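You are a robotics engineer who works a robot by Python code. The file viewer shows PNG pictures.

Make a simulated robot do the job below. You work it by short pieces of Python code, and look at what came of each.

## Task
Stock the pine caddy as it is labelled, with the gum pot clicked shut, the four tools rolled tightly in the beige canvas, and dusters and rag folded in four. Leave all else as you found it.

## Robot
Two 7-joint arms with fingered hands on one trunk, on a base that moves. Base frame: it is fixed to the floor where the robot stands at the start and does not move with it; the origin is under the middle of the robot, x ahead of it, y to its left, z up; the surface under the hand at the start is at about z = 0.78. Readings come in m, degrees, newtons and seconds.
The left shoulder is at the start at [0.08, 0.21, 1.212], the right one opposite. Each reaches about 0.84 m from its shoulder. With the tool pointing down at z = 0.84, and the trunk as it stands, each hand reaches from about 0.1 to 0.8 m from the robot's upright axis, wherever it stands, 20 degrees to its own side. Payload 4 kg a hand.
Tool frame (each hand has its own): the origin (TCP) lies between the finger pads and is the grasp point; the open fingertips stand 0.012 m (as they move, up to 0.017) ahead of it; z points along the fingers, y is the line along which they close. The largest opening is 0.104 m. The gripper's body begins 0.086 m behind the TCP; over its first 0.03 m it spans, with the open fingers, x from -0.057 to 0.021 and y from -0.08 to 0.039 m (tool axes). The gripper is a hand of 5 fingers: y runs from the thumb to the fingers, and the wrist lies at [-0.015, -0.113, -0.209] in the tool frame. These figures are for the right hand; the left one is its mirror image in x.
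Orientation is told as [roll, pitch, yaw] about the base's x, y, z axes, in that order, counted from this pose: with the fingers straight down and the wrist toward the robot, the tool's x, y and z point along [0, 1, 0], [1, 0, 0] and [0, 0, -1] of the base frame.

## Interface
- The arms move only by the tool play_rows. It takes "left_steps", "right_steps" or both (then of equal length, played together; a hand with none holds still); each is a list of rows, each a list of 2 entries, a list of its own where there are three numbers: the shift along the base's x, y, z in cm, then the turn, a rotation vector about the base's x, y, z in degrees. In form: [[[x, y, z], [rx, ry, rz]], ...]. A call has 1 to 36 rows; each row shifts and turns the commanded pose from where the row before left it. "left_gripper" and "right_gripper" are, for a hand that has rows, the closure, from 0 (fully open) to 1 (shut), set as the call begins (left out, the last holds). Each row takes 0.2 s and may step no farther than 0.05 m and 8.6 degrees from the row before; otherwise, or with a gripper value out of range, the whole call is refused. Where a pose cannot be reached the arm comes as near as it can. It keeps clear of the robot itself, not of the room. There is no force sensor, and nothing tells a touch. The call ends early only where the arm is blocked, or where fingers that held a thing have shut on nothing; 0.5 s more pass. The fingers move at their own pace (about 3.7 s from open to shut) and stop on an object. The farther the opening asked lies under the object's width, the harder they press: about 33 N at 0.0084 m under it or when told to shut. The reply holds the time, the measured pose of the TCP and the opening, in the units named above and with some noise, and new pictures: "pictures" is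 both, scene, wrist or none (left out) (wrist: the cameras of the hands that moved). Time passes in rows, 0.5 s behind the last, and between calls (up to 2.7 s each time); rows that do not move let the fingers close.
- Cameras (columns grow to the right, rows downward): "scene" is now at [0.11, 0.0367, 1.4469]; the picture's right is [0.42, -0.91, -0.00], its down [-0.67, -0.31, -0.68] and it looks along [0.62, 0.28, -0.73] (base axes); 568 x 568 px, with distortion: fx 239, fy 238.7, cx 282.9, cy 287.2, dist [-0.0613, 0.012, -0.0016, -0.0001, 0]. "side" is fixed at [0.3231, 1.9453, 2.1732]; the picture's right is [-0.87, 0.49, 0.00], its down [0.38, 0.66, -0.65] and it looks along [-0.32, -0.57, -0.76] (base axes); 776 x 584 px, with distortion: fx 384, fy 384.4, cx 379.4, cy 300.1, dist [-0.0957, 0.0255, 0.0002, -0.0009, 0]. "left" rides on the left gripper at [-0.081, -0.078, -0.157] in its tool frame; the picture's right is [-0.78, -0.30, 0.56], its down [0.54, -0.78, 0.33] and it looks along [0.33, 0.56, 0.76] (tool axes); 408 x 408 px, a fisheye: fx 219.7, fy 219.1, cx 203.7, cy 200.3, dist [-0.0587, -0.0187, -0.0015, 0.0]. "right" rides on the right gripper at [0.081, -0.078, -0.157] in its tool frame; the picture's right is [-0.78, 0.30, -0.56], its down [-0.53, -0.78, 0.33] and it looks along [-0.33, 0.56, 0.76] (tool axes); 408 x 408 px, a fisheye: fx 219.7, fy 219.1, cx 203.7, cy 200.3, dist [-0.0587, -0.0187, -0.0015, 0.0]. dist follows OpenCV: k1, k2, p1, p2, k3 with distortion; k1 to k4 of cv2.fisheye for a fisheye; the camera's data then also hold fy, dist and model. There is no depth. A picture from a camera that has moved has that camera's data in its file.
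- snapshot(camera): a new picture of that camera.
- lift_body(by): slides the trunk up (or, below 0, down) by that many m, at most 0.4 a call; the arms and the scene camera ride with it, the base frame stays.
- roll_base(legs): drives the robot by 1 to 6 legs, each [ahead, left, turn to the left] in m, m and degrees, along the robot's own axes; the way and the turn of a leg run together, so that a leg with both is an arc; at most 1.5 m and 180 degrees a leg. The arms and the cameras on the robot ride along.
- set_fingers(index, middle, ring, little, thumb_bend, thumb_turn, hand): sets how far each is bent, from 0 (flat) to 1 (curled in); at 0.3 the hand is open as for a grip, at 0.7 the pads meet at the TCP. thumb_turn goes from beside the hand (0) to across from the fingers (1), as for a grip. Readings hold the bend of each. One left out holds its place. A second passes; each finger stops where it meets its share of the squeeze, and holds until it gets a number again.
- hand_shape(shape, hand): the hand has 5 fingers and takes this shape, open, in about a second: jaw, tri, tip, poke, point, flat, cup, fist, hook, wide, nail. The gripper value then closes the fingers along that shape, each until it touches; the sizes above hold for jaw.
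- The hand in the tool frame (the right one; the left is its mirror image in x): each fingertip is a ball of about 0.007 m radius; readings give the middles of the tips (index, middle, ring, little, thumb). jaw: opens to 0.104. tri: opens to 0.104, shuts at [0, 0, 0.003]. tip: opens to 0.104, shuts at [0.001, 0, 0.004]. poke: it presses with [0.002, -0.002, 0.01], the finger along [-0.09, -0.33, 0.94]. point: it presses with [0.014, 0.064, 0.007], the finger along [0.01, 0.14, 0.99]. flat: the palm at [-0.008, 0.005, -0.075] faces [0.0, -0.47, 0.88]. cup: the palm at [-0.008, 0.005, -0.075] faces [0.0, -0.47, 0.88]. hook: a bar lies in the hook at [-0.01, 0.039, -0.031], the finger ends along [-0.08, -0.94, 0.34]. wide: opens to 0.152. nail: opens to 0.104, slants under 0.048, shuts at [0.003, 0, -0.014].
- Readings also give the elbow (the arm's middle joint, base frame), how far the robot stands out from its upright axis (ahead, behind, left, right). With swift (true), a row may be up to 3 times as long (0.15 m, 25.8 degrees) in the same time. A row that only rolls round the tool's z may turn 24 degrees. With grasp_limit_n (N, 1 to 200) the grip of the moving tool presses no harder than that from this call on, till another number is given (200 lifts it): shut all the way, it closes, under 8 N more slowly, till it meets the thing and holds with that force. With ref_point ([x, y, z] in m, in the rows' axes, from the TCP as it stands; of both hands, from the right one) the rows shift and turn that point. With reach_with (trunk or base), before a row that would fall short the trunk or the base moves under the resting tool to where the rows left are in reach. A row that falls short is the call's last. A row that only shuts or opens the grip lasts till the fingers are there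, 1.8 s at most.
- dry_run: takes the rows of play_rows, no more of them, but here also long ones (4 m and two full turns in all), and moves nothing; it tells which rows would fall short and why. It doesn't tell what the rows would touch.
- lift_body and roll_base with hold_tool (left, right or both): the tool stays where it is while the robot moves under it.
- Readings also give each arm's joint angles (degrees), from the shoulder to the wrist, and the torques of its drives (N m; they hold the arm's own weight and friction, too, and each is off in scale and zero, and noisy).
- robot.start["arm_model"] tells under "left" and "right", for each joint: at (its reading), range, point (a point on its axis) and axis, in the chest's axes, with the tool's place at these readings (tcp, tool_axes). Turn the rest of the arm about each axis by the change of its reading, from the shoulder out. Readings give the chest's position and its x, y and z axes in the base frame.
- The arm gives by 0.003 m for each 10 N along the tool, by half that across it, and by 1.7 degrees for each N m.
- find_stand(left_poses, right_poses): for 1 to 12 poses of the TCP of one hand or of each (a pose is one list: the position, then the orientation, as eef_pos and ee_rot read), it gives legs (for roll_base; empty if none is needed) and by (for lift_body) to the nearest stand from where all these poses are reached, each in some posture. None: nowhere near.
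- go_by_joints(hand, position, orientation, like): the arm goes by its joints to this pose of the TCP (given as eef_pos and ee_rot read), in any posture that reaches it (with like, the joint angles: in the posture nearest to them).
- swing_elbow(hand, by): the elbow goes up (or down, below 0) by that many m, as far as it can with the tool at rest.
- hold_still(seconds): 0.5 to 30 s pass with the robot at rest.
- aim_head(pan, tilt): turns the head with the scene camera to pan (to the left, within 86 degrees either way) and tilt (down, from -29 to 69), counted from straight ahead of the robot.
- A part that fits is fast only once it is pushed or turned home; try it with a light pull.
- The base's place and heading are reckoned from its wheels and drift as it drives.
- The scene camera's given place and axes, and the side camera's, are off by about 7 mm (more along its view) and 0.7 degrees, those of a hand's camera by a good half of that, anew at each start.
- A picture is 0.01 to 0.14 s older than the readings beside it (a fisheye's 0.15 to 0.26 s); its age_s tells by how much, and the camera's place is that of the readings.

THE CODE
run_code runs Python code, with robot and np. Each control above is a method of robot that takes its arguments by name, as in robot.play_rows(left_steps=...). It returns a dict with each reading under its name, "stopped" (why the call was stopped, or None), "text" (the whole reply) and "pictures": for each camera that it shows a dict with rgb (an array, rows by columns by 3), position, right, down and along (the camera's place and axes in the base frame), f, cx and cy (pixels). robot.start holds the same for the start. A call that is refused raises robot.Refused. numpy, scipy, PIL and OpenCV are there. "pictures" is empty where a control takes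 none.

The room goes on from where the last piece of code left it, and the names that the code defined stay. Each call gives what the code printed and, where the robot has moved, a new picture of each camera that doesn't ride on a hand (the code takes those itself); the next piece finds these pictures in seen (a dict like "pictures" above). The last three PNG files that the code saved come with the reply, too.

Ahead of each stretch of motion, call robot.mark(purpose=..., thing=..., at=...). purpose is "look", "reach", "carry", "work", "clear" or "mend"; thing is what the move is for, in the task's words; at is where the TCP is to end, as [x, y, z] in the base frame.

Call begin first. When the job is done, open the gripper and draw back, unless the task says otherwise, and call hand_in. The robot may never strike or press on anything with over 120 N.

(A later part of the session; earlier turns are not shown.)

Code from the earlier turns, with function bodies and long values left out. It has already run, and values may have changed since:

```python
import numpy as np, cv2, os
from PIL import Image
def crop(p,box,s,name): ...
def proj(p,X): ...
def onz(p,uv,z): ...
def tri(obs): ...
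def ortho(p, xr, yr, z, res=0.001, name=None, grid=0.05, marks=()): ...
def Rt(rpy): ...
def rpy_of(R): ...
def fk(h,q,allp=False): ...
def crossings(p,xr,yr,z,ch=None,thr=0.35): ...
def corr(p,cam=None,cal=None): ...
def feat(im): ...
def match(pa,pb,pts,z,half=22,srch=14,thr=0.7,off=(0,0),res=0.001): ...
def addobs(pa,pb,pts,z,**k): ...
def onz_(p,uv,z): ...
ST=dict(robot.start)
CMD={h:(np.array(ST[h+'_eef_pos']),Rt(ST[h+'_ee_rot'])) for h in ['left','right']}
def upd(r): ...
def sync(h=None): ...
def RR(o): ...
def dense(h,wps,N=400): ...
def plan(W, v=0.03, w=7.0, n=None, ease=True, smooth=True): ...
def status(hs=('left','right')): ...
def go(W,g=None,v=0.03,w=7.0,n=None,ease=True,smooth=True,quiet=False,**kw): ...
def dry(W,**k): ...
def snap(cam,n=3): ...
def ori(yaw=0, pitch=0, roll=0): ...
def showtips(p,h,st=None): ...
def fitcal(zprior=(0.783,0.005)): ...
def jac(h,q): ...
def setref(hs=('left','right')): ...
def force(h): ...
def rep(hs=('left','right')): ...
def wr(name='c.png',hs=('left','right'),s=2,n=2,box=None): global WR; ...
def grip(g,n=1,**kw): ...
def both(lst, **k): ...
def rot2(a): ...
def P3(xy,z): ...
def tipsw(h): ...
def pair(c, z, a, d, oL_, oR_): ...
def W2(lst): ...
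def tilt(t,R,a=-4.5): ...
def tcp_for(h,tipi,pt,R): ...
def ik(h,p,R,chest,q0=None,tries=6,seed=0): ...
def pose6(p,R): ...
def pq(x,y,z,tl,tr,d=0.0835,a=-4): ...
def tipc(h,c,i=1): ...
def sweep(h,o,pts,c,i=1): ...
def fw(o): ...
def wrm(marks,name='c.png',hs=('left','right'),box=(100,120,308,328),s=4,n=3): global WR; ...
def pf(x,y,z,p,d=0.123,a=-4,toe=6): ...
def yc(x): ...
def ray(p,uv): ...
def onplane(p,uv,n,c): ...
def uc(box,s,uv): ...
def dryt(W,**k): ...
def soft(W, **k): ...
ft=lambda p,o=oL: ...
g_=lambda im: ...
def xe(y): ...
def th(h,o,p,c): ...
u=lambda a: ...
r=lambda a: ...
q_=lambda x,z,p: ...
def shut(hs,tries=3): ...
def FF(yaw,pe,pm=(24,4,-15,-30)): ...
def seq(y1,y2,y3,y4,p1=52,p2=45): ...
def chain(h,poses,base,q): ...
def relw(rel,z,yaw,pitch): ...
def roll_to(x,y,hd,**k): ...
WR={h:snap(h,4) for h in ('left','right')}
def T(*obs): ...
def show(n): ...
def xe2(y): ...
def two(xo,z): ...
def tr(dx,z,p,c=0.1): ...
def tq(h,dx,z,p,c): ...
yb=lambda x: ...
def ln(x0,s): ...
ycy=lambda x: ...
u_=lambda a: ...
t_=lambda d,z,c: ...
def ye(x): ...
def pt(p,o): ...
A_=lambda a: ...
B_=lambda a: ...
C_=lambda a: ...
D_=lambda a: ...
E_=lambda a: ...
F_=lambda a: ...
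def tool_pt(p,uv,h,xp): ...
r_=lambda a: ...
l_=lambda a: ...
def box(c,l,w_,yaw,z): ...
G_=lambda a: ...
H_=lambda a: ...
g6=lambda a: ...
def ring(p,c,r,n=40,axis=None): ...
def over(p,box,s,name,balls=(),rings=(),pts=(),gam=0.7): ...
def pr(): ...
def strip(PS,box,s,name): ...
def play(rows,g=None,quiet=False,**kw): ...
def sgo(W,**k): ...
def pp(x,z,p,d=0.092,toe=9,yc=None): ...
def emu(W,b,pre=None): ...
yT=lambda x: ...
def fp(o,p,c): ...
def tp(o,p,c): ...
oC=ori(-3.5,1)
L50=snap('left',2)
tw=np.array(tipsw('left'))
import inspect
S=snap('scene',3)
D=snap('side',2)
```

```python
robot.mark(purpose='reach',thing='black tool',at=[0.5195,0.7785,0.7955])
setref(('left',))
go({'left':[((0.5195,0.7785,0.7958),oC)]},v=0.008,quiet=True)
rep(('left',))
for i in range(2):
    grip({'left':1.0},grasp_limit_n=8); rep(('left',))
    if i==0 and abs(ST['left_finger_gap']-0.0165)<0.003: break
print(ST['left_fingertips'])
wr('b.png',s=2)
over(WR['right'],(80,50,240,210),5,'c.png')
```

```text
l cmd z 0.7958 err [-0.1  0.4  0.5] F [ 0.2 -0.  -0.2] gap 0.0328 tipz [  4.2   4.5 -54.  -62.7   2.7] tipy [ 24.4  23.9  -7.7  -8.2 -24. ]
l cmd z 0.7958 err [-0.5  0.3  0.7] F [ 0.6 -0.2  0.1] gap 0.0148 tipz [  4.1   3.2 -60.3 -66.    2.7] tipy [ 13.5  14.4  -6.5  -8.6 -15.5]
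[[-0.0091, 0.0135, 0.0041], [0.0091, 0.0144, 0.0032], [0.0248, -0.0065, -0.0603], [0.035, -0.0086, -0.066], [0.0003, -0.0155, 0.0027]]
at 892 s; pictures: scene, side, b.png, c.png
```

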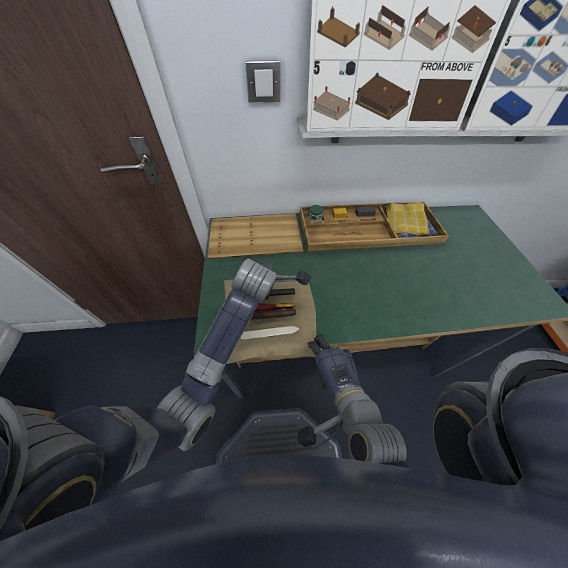

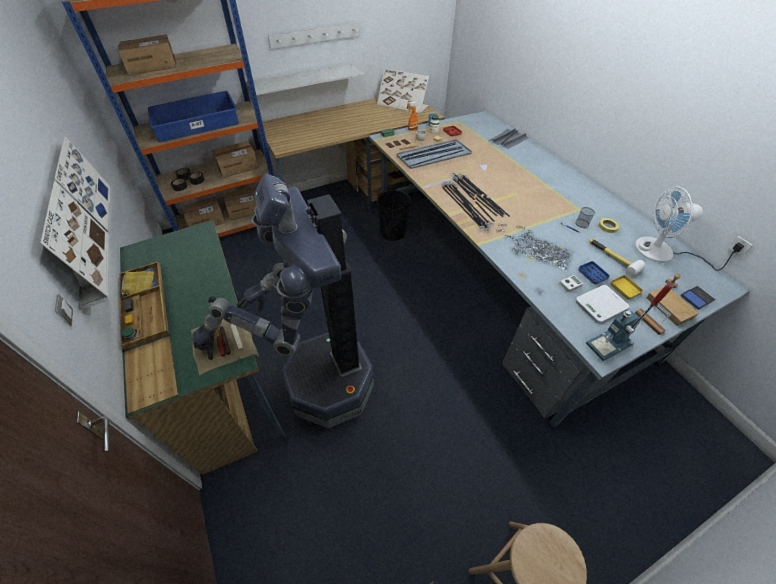

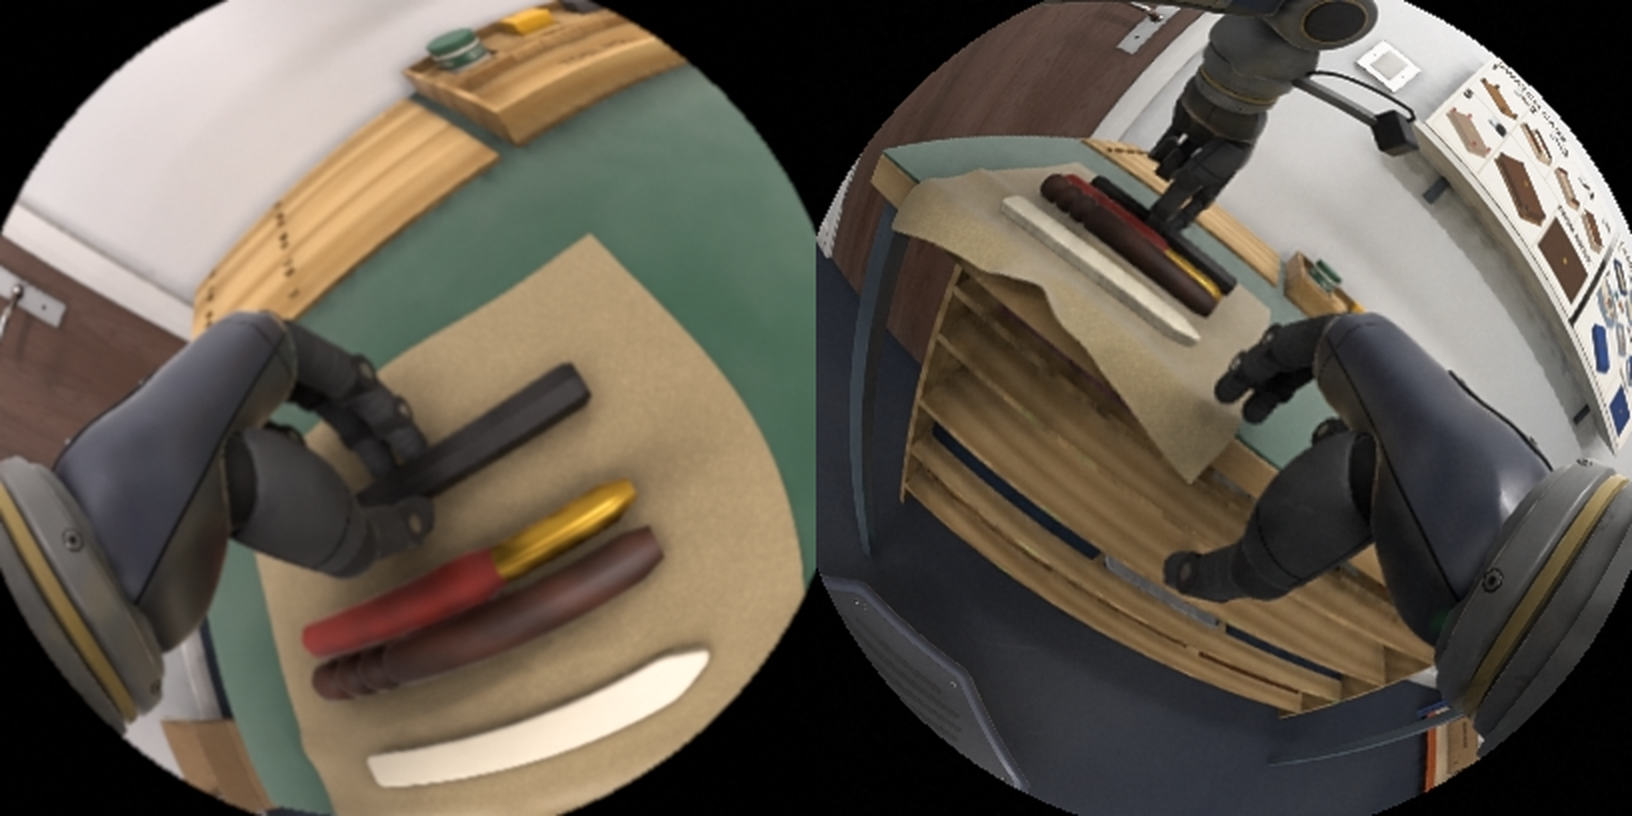

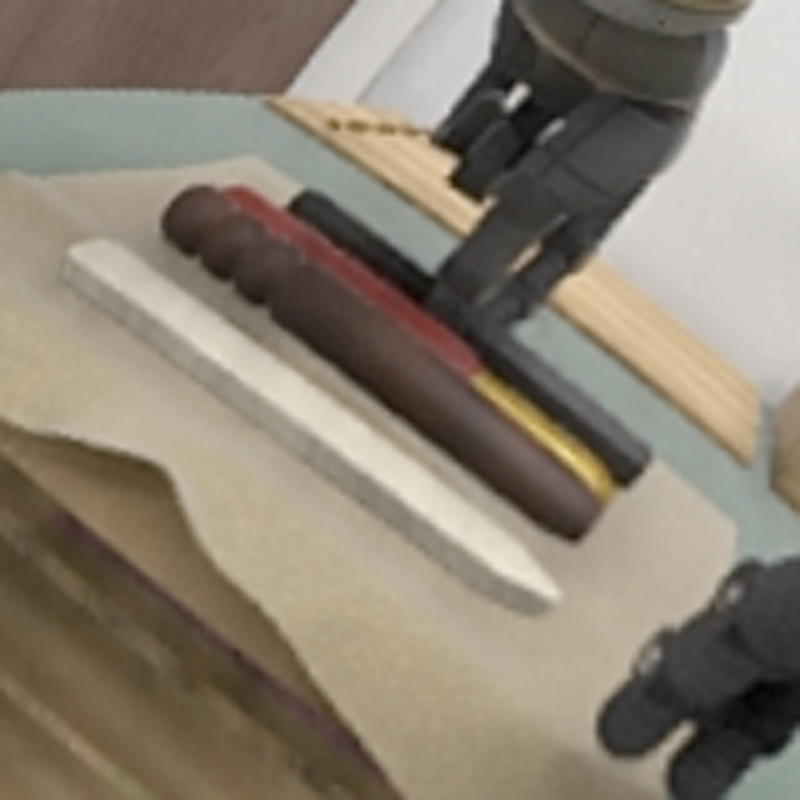

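```python
oG=ori(-1.5,1)
robot.mark(purpose='carry',thing='black tool',at=[0.4575,0.7835,0.815])
go({'left':[((0.519,0.7785,0.810),oC),((0.505,0.780,0.824),oC),((0.475,0.7825,0.827),oG),((0.458,0.7835,0.822),oG)]},v=0.012,quiet=True)
rep(('left',))
print(ST['left_fingertips'])
wr('b.png',s=2)
over(WR['right'],(80,50,240,210),5,'c.png')
S=snap('scene',2); ortho(S,(0.36,0.54),(0.67,0.89),0.805,0.0003,'a.png',grid=0.02)
```

```text
l cmd z 0.8220 err [-0.3  0.5  0.6] F [ 0.5 -0.1  0.8] gap 0.014 tipz [  4.1   3.2 -66.1 -69.8   2.7] tipy [ 13.5  14.4  -4.1  -5.5 -15.6]
[[-0.0091, 0.0135, 0.0041], [0.0091, 0.0144, 0.0032], [0.0248, -0.0041, -0.0661], [0.0371, -0.0055, -0.0698], [0.0015, -0.0156, 0.0027]]
at 894 s; pictures: scene, side, b.png, c.png, a.png
```

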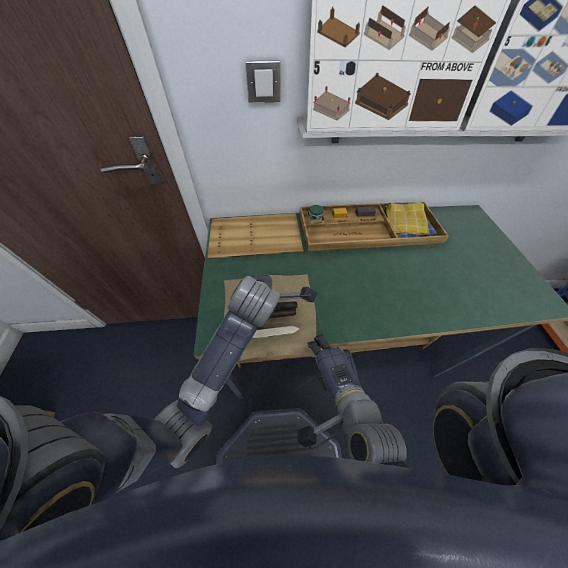

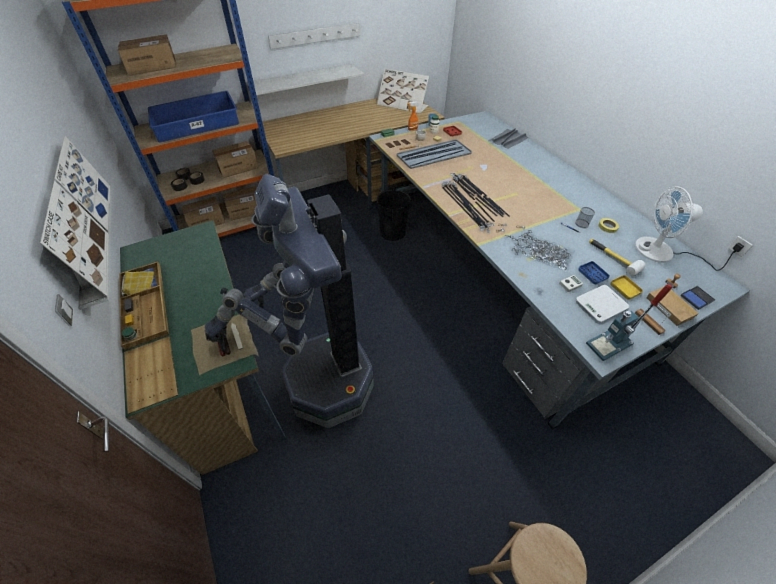

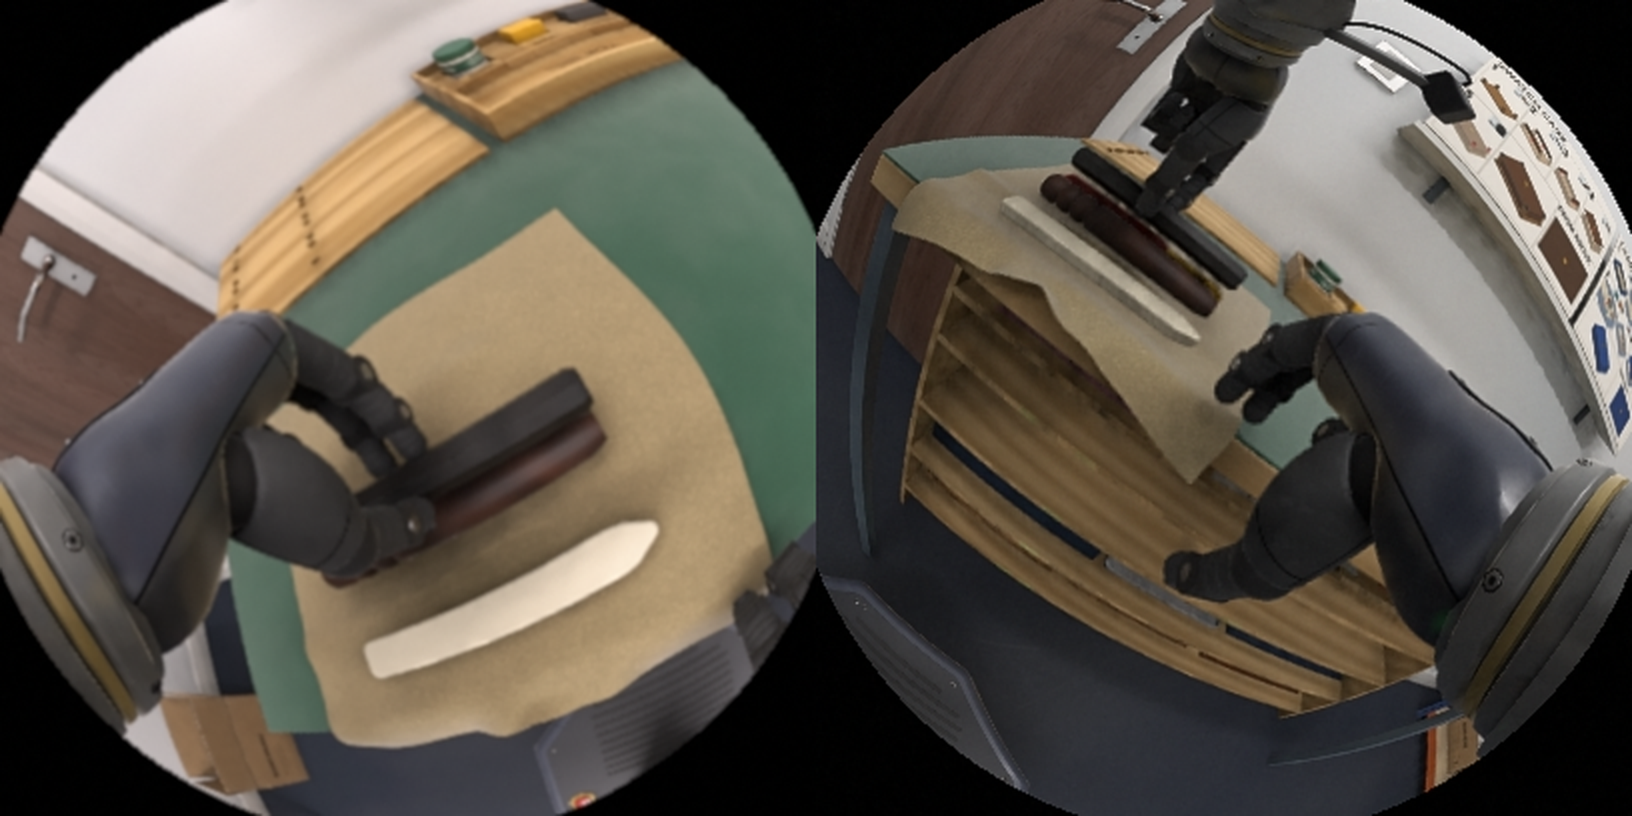

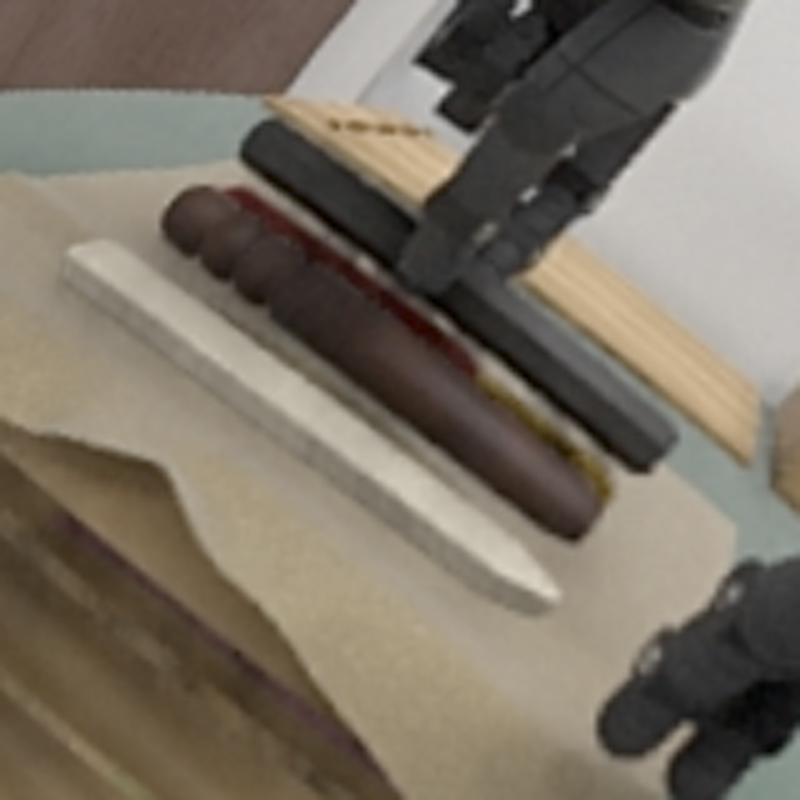

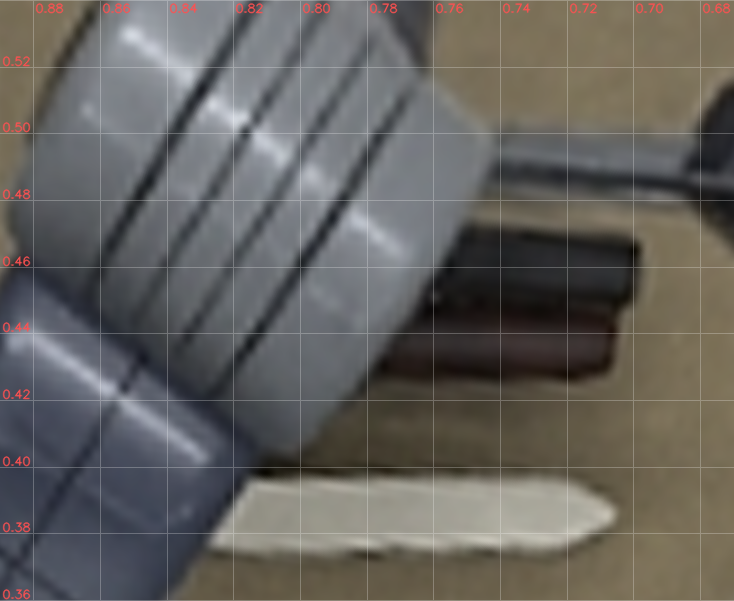

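```python
setref(('left',))
go({'left':[((0.4585,0.7835,0.8148),oG)]},v=0.004,quiet=True)
rep(('left',))
P0=snap('right',1)
try: grip({'left':0.78},n=2)
except RuntimeError: pass
rep(('left',))
P1=snap('right',1)
strip([P0,P1],(100,60,240,180),5,'c.png')
wr('b.png',hs=('left',),s=4,n=1,box=(130,140,370,360))
```

```text
l cmd z 0.8148 err [-0.8  0.4  0.6] F [-1.   0.1  1.1] gap 0.014 tipz [  4.1   3.2 -66.1 -69.8   2.7] tipy [ 13.5  14.4  -4.1  -5.5 -15.6]
l cmd z 0.8148 err [-0.6  0.1  1.1] F [-0.9 -0.1  1.9] gap 0.022 tipz [  3.2   4.  -56.3 -62.2   2.7] tipy [ 18.7  17.7  -6.9  -7.7 -18.8]
at 896 s; pictures: scene, side, c.png, b.png
```

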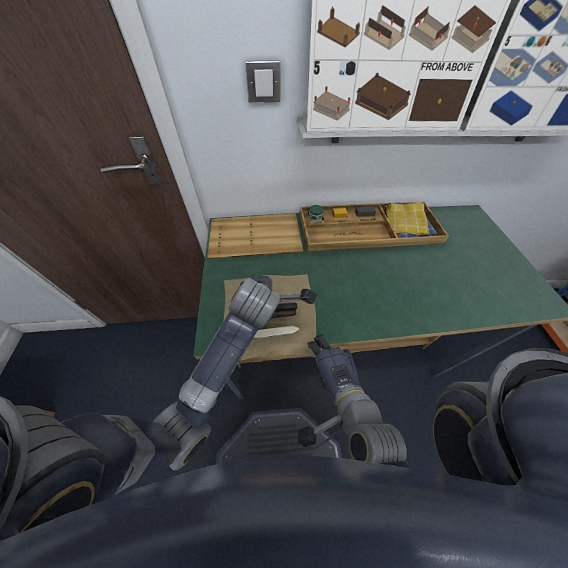

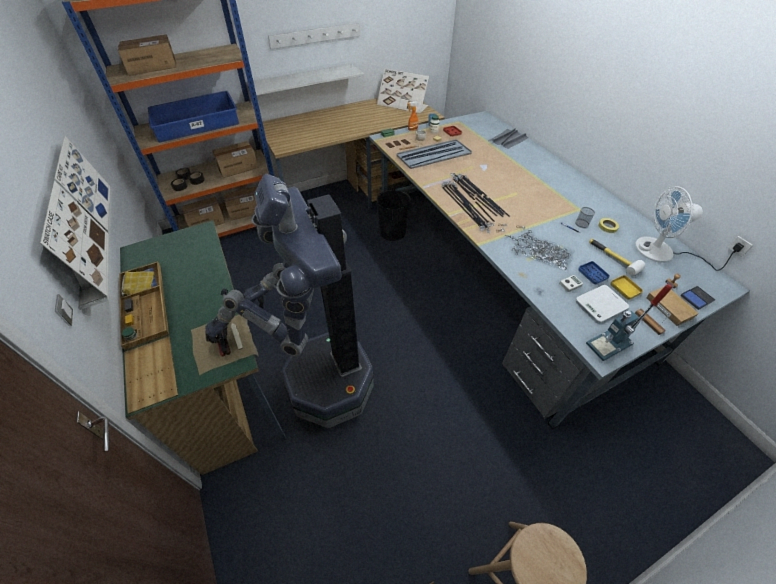

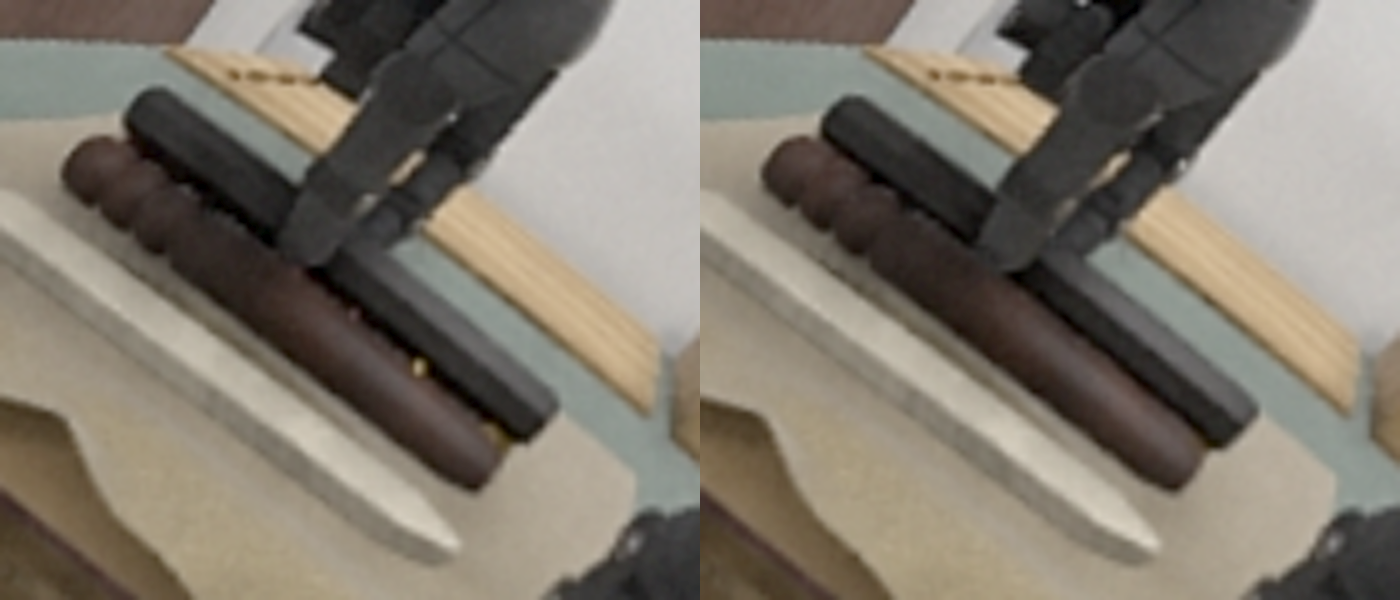

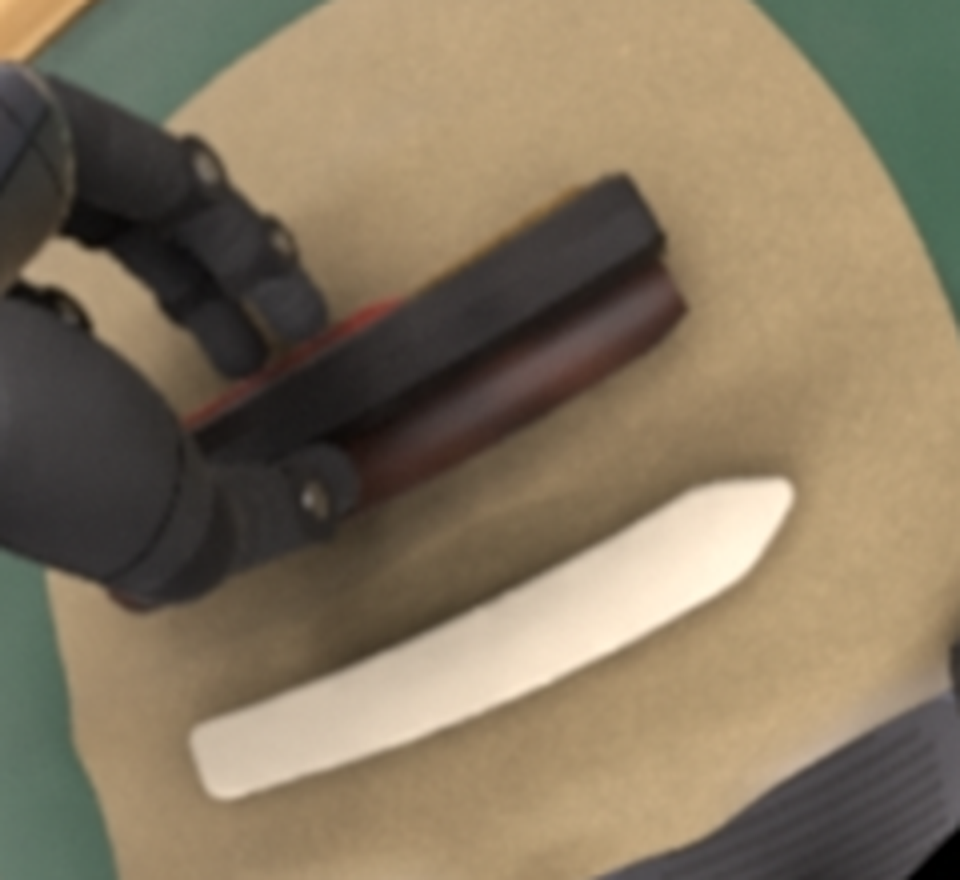

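```python
L1,R1=pp(0.283,0.778,68)
print(np.round(L1[0],4),np.round(R1[0],4))
pr,Rr=CMD['right']
W={'left':[((0.4585,0.7835,0.835),oG),((0.435,0.805,0.865),ori(-4,10)),((0.33,0.86,0.85),ori(-10,45)),L1],
   'right':[(pr,Rr),(pr+np.array([-0.004,0,0.003]),ori(5.8,30)),((0.28,0.685,0.785),ori(5.8,50)),R1]}
print(dryt(W))
robot.mark(purpose='reach',thing='beige canvas',at=list(map(float,L1[0])))
try:
    sgo(W,g={'left':0.45,'right':0.45},v=0.03,w=7)
except Exception as e: print(e)
wr('b.png',s=2)
S=snap('scene',2); ortho(S,(0.28,0.64),(0.60,0.96),0.792,0.0005,'a.png')
```

```text
[0.2881 0.8804 0.778 ] [0.2779 0.6967 0.778 ]
every row is in reach
left pos [0.2879, 0.8811, 0.7782] rot [-0.7, -68.1, -11.8] gap 0.0572 err mm [-0.2  0.7  0.2] q [-54.8, -41.0, -17.1, 90.1, -130.1, -83.1, 133.5] tq [-0.17, -3.65, -0.19, 5.5, -0.8, -0.83, -0.05]
right pos [0.2778, 0.6981, 0.7778] rot [0.1, -67.9, 5.8] gap 0.0565 err mm [-0.1  1.4 -0.2] q [-8.2, -50.6, -15.9, 89.9, 6.1, 66.4, -16.7] tq [0.22, -5.01, -1.29, 5.0, -0.32, 1.17, -0.07]
at 900 s; pictures: scene, side, b.png, a.png
```

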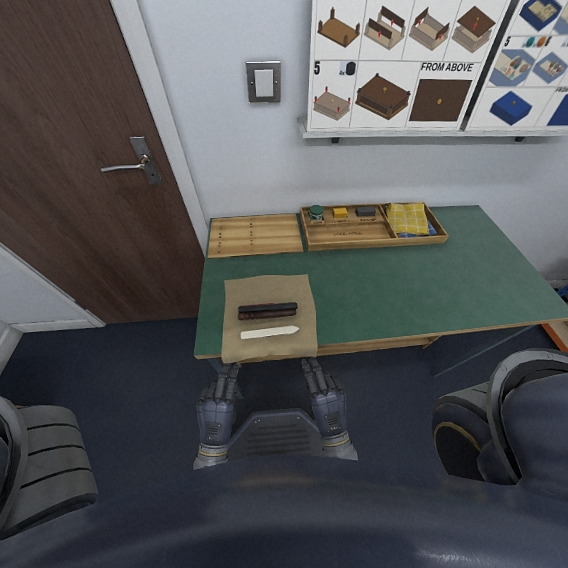

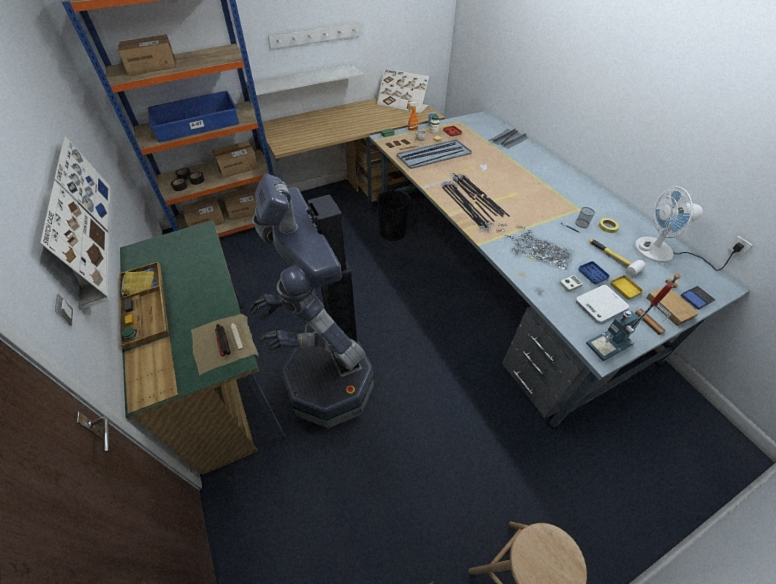

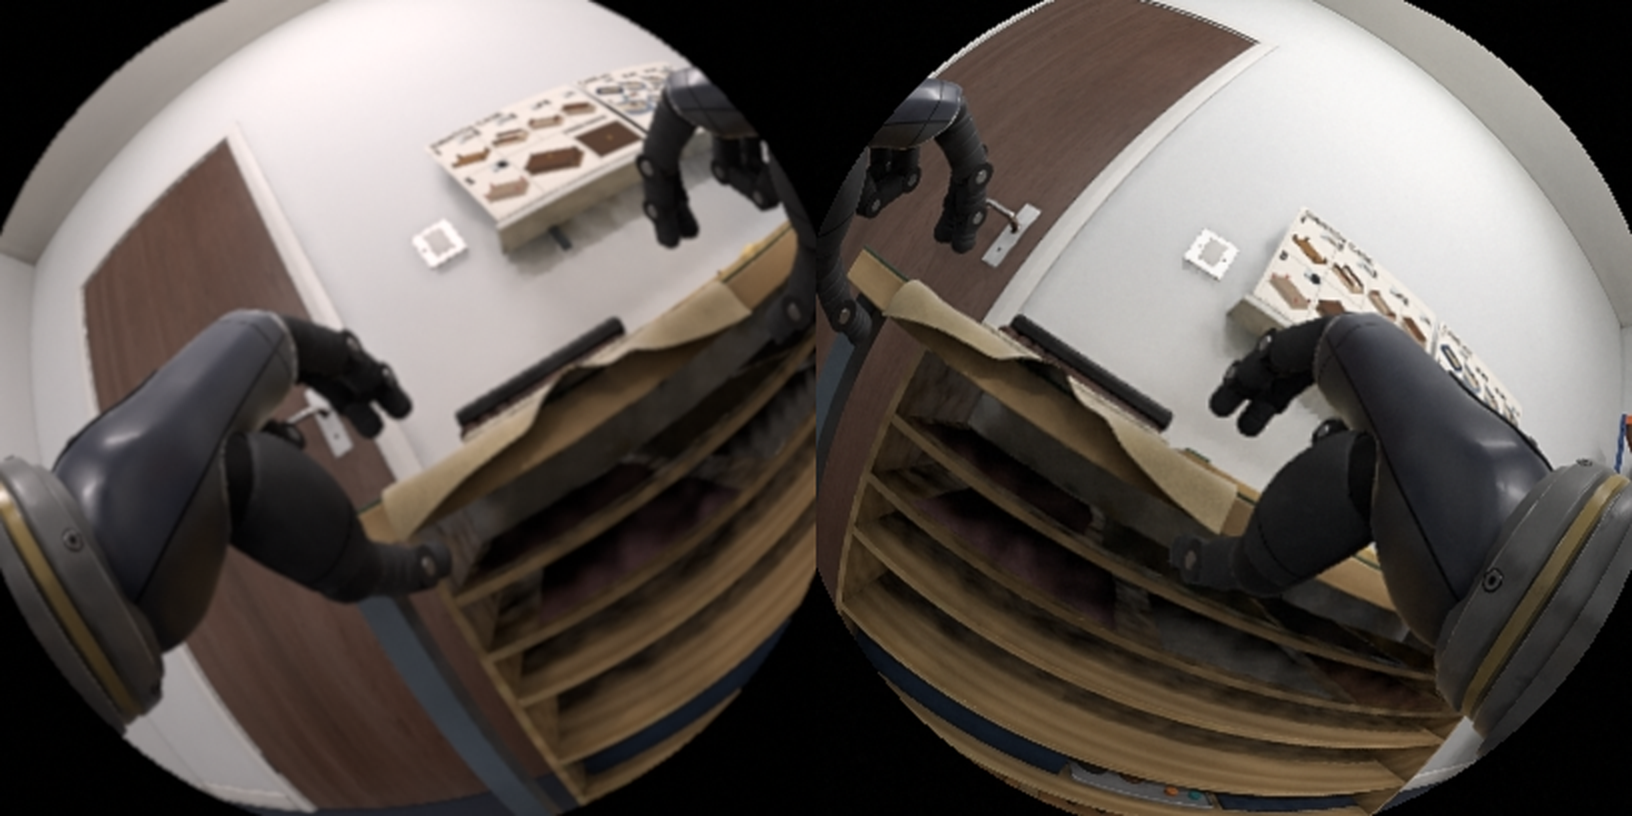

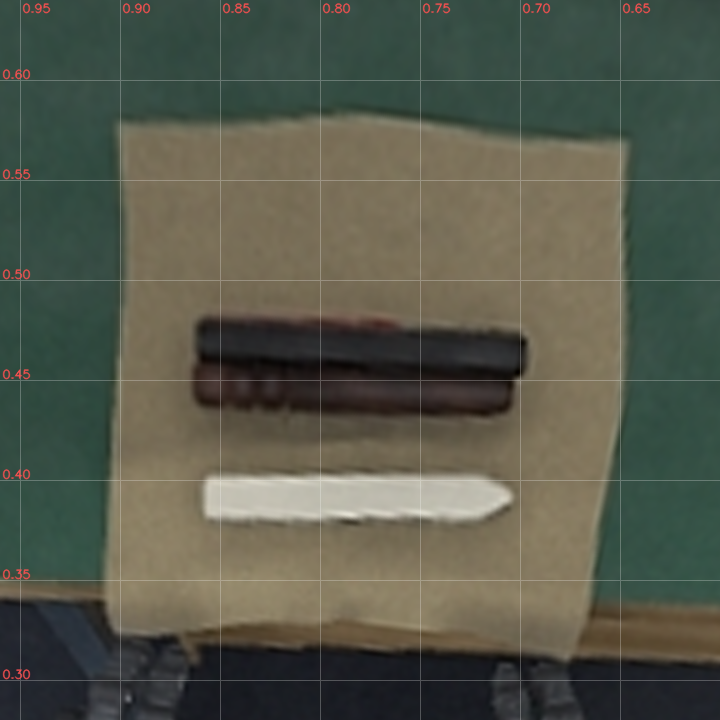

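```python
wr('b.png',s=2,n=3)
S=snap('scene',3)
def gridcrop(p,box,s,step=10):
    im=g_(cv2.resize(np.asarray(p['rgb'])[box[1]:box[3],box[0]:box[2]],None,fx=s,fy=s,interpolation=cv2.INTER_CUBIC)); im=np.ascontiguousarray(im)
    for u in range(int(np.ceil(box[0]/step))*step,box[2],step):
        c=int((u-box[0]+0.5)*s); cv2.line(im,(c,0),(c,8),(255,0,0),1); 
        if u%(2*step)==0: cv2.putText(im,str(u),(c-12,20),0,0.4,(255,0,0),1)
    for v in range(int(np.ceil(box[1]/step))*step,box[3],step):
        r=int((v-box[1]+0.5)*s); cv2.line(im,(0,r),(8,r),(255,0,0),1)
        if v%(2*step)==0: cv2.putText(im,str(v),(10,r+4),0,0.4,(255,0,0),1)
    return im
Image.fromarray(gridcrop(WR['left'],(170,110,408,300),6)).save('a.png')
Image.fromarray(gridcrop(WR['right'],(0,110,238,300),6)).save('b.png')
Image.fromarray(gridcrop(S,(205,320,345,385),10)).save('c.png')
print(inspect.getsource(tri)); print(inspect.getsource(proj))
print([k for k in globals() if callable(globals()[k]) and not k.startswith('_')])
```

```text
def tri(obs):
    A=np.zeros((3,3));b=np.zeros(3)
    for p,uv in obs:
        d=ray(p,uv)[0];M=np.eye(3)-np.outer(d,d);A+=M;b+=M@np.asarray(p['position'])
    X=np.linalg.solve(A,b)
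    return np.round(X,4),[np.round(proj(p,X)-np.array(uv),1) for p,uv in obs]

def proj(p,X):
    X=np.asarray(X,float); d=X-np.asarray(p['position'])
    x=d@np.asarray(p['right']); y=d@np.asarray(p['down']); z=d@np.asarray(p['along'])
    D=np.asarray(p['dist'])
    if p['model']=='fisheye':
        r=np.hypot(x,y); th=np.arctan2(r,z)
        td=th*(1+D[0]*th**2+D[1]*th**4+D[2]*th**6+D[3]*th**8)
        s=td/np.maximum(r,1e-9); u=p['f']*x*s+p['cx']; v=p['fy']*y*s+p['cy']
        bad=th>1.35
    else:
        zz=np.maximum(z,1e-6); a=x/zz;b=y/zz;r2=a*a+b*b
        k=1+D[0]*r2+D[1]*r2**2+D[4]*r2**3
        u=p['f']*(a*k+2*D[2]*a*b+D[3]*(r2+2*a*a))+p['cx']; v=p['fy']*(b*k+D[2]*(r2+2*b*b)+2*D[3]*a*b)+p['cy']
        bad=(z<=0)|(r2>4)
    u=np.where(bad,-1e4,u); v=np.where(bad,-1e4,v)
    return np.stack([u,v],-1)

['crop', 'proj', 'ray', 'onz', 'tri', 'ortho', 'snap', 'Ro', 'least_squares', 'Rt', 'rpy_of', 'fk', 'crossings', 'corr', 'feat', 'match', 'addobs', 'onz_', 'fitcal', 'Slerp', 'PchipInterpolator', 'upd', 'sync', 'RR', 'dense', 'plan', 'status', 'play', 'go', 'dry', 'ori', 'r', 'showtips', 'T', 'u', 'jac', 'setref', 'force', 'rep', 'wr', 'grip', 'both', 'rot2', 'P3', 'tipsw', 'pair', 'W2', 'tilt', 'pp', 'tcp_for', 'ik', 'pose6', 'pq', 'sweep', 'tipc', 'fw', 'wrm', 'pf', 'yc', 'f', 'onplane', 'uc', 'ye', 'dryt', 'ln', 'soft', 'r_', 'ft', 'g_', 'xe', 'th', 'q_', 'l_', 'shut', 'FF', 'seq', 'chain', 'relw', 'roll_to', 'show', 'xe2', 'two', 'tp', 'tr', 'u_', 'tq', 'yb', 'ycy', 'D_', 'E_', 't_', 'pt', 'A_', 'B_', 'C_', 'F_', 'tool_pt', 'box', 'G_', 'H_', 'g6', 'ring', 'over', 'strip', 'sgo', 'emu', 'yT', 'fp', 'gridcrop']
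at 900 s; pictures: a.png, b.png, c.png
```

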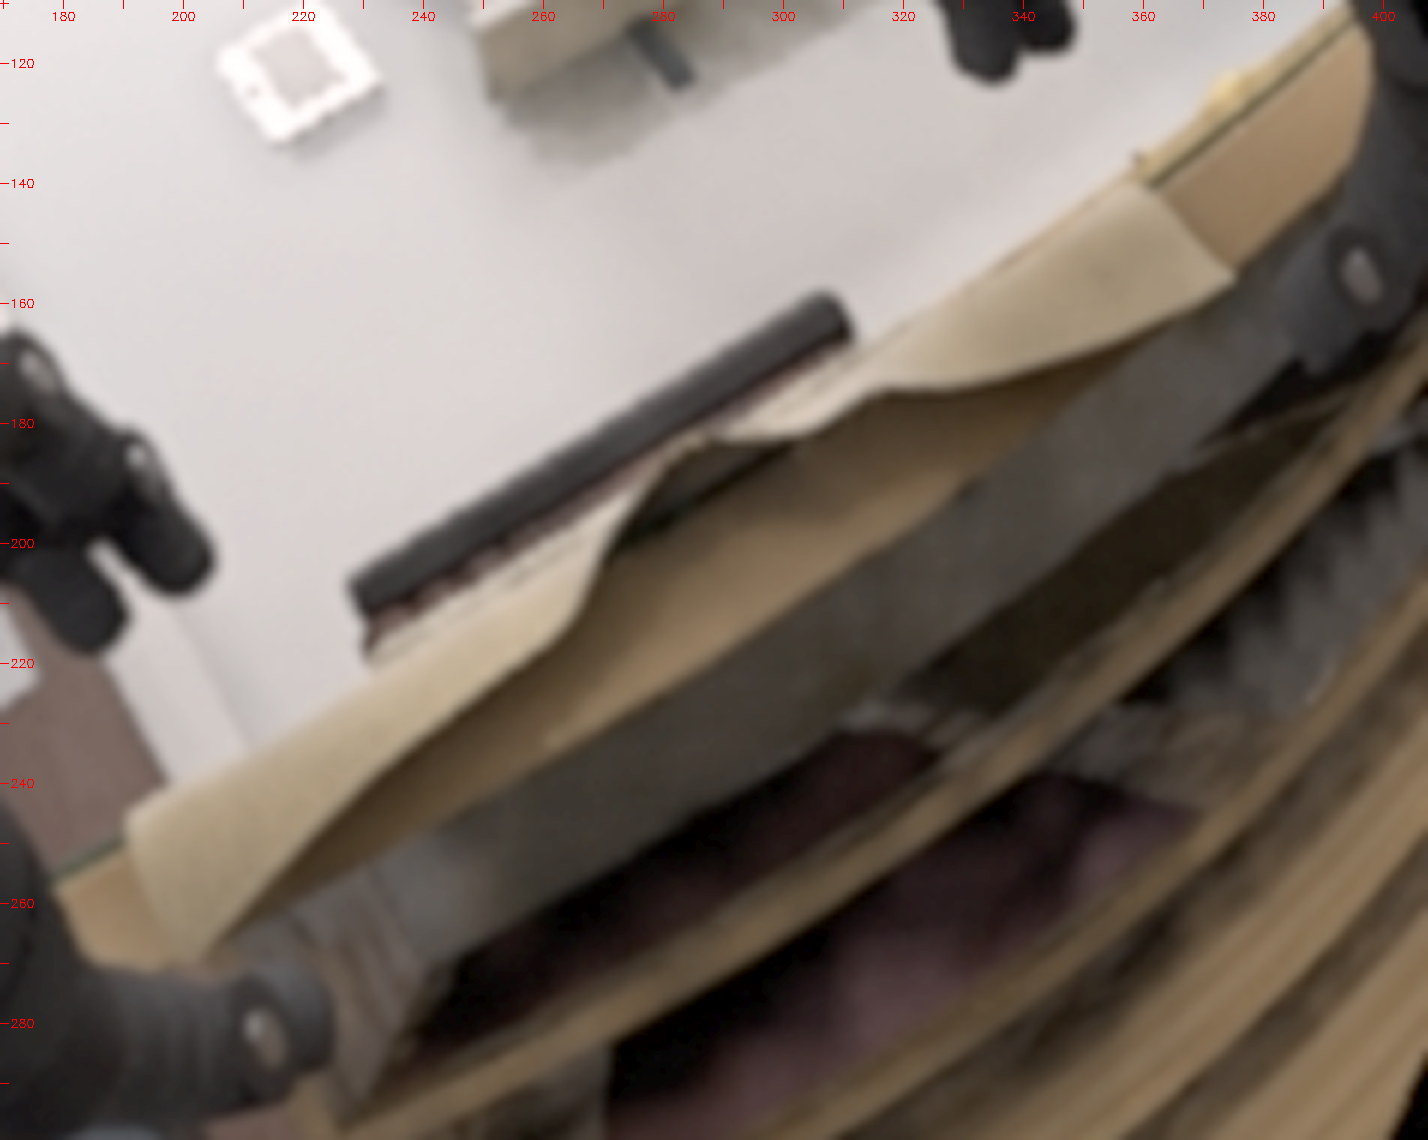

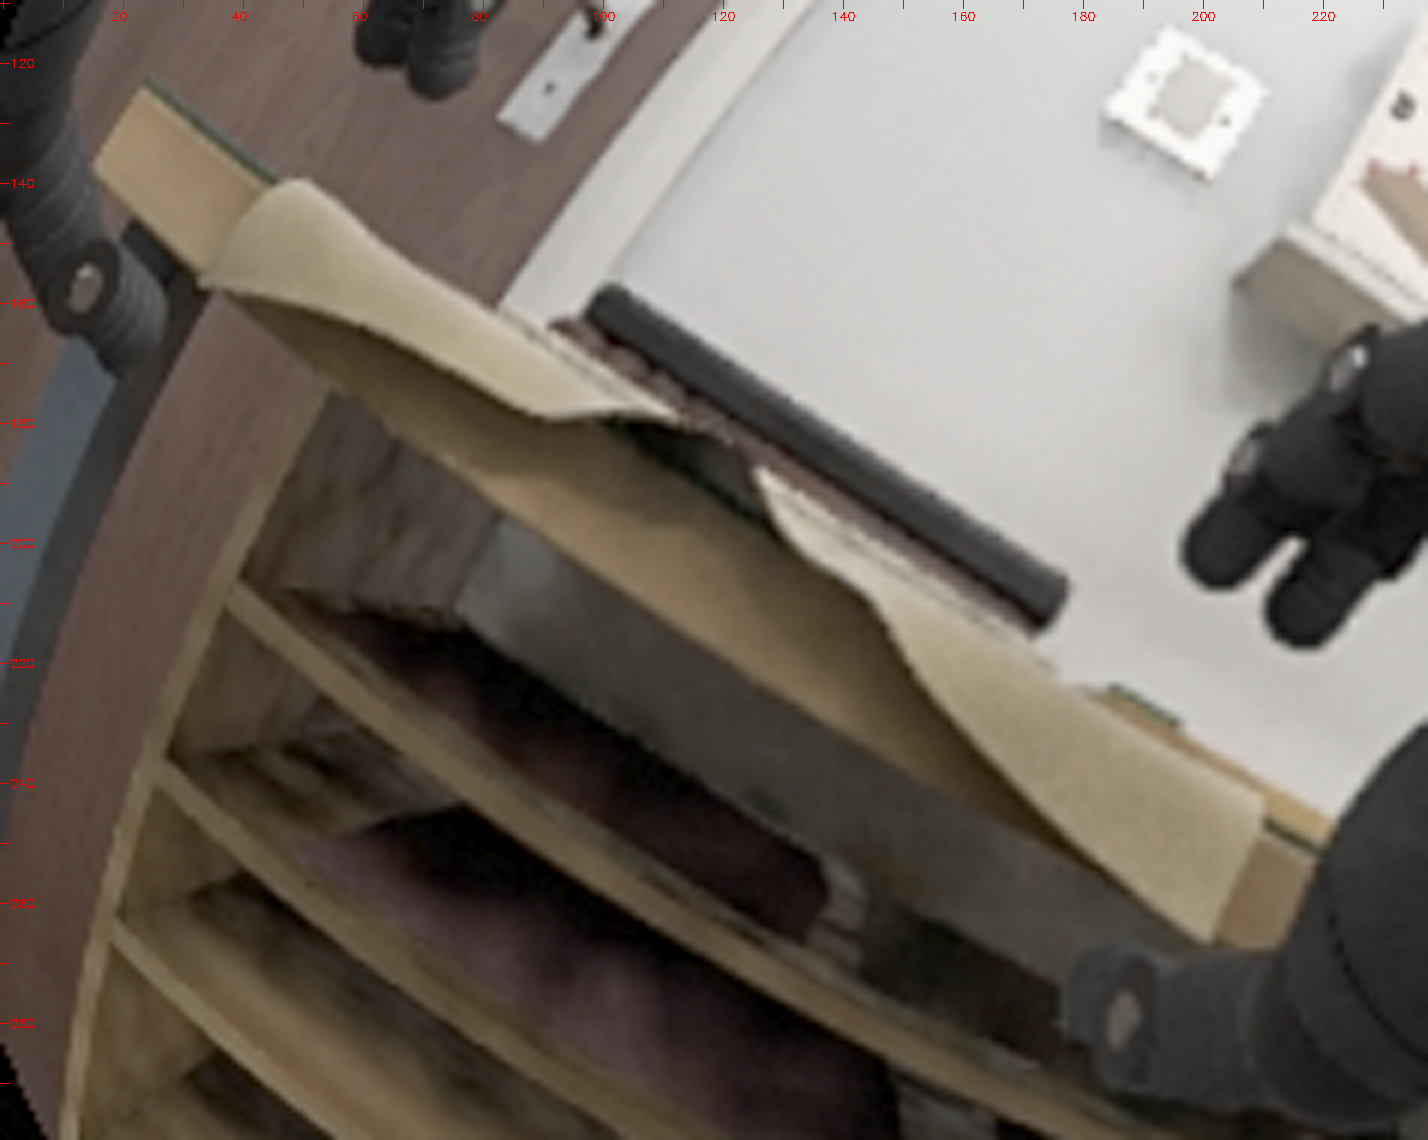

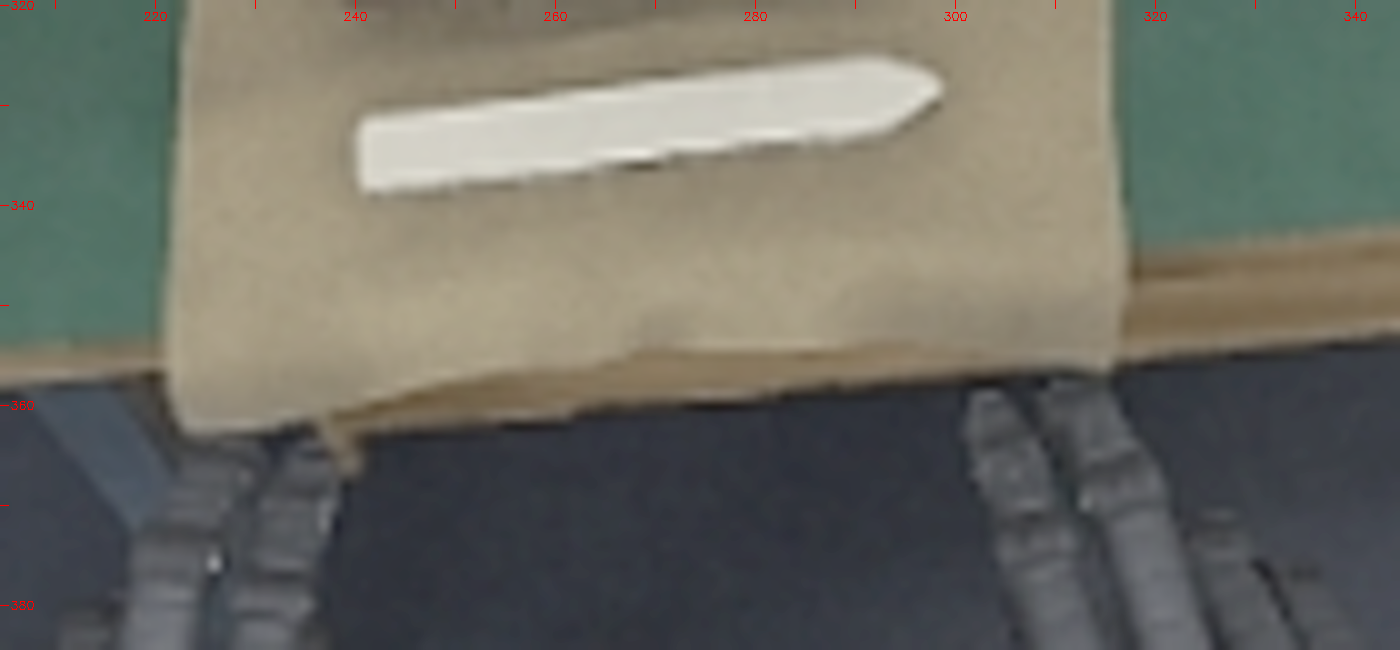

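```python
pL=lambda x,y:(170+x/6-0.5,110+y/6-0.5); pR=lambda x,y:(0+x/6-0.5,110+y/6-0.5); pS=lambda x,y:(205+x/10-0.5,320+y/10-0.5)
eL=[pL(*q) for q in [(195,965),(260,900),(330,825),(420,750),(500,685),(570,630),(610,545),(680,455),(800,437),(875,392),(1000,380),(1120,340),(1237,275)]]
eR=[pR(*q) for q in [(200,285),(300,305),(400,345),(545,420),(650,415),(735,440),(800,555),(870,600),(930,695),(1000,775),(1090,865),(1212,942)]]
eS=np.array([pS(*q) for q in [(185,437),(250,432),(340,410),(420,385),(480,372),(590,362),(650,350),(750,350),(900,343),(1000,352),(1112,372)]])
def meet(p,uv,q,poly):
    d=ray(p,uv)[0]; t=np.linspace(0.08,0.4,1500); X=np.array(p['position'])+np.outer(t,d); w=proj(q,X)
    e=w[:,1]-np.interp(w[:,0],poly[:,0],poly[:,1]); return np.round(X[np.argmin(abs(e))],4)
for uv in eL: print('L',meet(WR['left'],uv,S,eS))
for uv in eR: print('R',meet(WR['right'],uv,S,eS))
print('corner L',tri([(WR['left'],eL[0]),(WR['right'],eR[0]),(S,eS[0])]))
print('corner R',tri([(WR['left'],eL[-1]),(WR['right'],eR[-1]),(S,eS[-1])]))
print('table corner',tri([(WR['right'],pR(97,165)),(S,(194.5,360.5))]))
for h in ('left','right'): print(np.round(tipsw(h)[[0,1,4]],4))
```

```text
L [0.336  0.9081 0.7514]
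L [0.334  0.8912 0.7564]
L [0.3342 0.8739 0.7621]
L [0.3363 0.854  0.7658]
L [0.3375 0.8364 0.7685]
L [0.337  0.8209 0.7704]
L [0.3335 0.8076 0.7792]
L [0.3321 0.7886 0.7858]
L [0.3324 0.7674 0.7771]
L [0.3311 0.7503 0.7762]
L [0.333  0.7249 0.7649]
L [0.3294 0.6964 0.7571]
L [0.3211 0.6632 0.7522]
R [0.3366 0.9113 0.7502]
R [0.3337 0.8827 0.7603]
R [0.3355 0.8575 0.766 ]
R [0.337  0.8225 0.7705]
R [0.3324 0.8042 0.782 ]
R [0.3319 0.7878 0.7867]
R [0.3329 0.7664 0.7756]
R [0.3315 0.7512 0.7754]
R [0.3331 0.7328 0.7664]
R [0.3324 0.7143 0.7602]
R [0.3291 0.6918 0.7539]
R [0.3215 0.6661 0.7521]
corner L (array([0.3364, 0.9101, 0.7509]), [array([-1.3,  1.1]), array([ 0.7, -0.1]), array([ 0.4, -0.1])])
corner R (array([0.3205, 0.6663, 0.7523]), [array([-1. ,  0.9]), array([ 0.2, -0. ]), array([0.6, 0.4])])
table corner (array([0.3539, 0.9827, 0.7535]), [array([-1.2, -1.2]), array([ 1.1, -0.9])])
[[0.3027 0.8687 0.809 ]
 [0.3065 0.8862 0.8096]
 [0.2771 0.8841 0.7429]]
[[0.2938 0.7089 0.8095]
 [0.2953 0.6901 0.8091]
 [0.2667 0.6973 0.7442]]
at 900 s; pictures: none, as the robot has not moved
```

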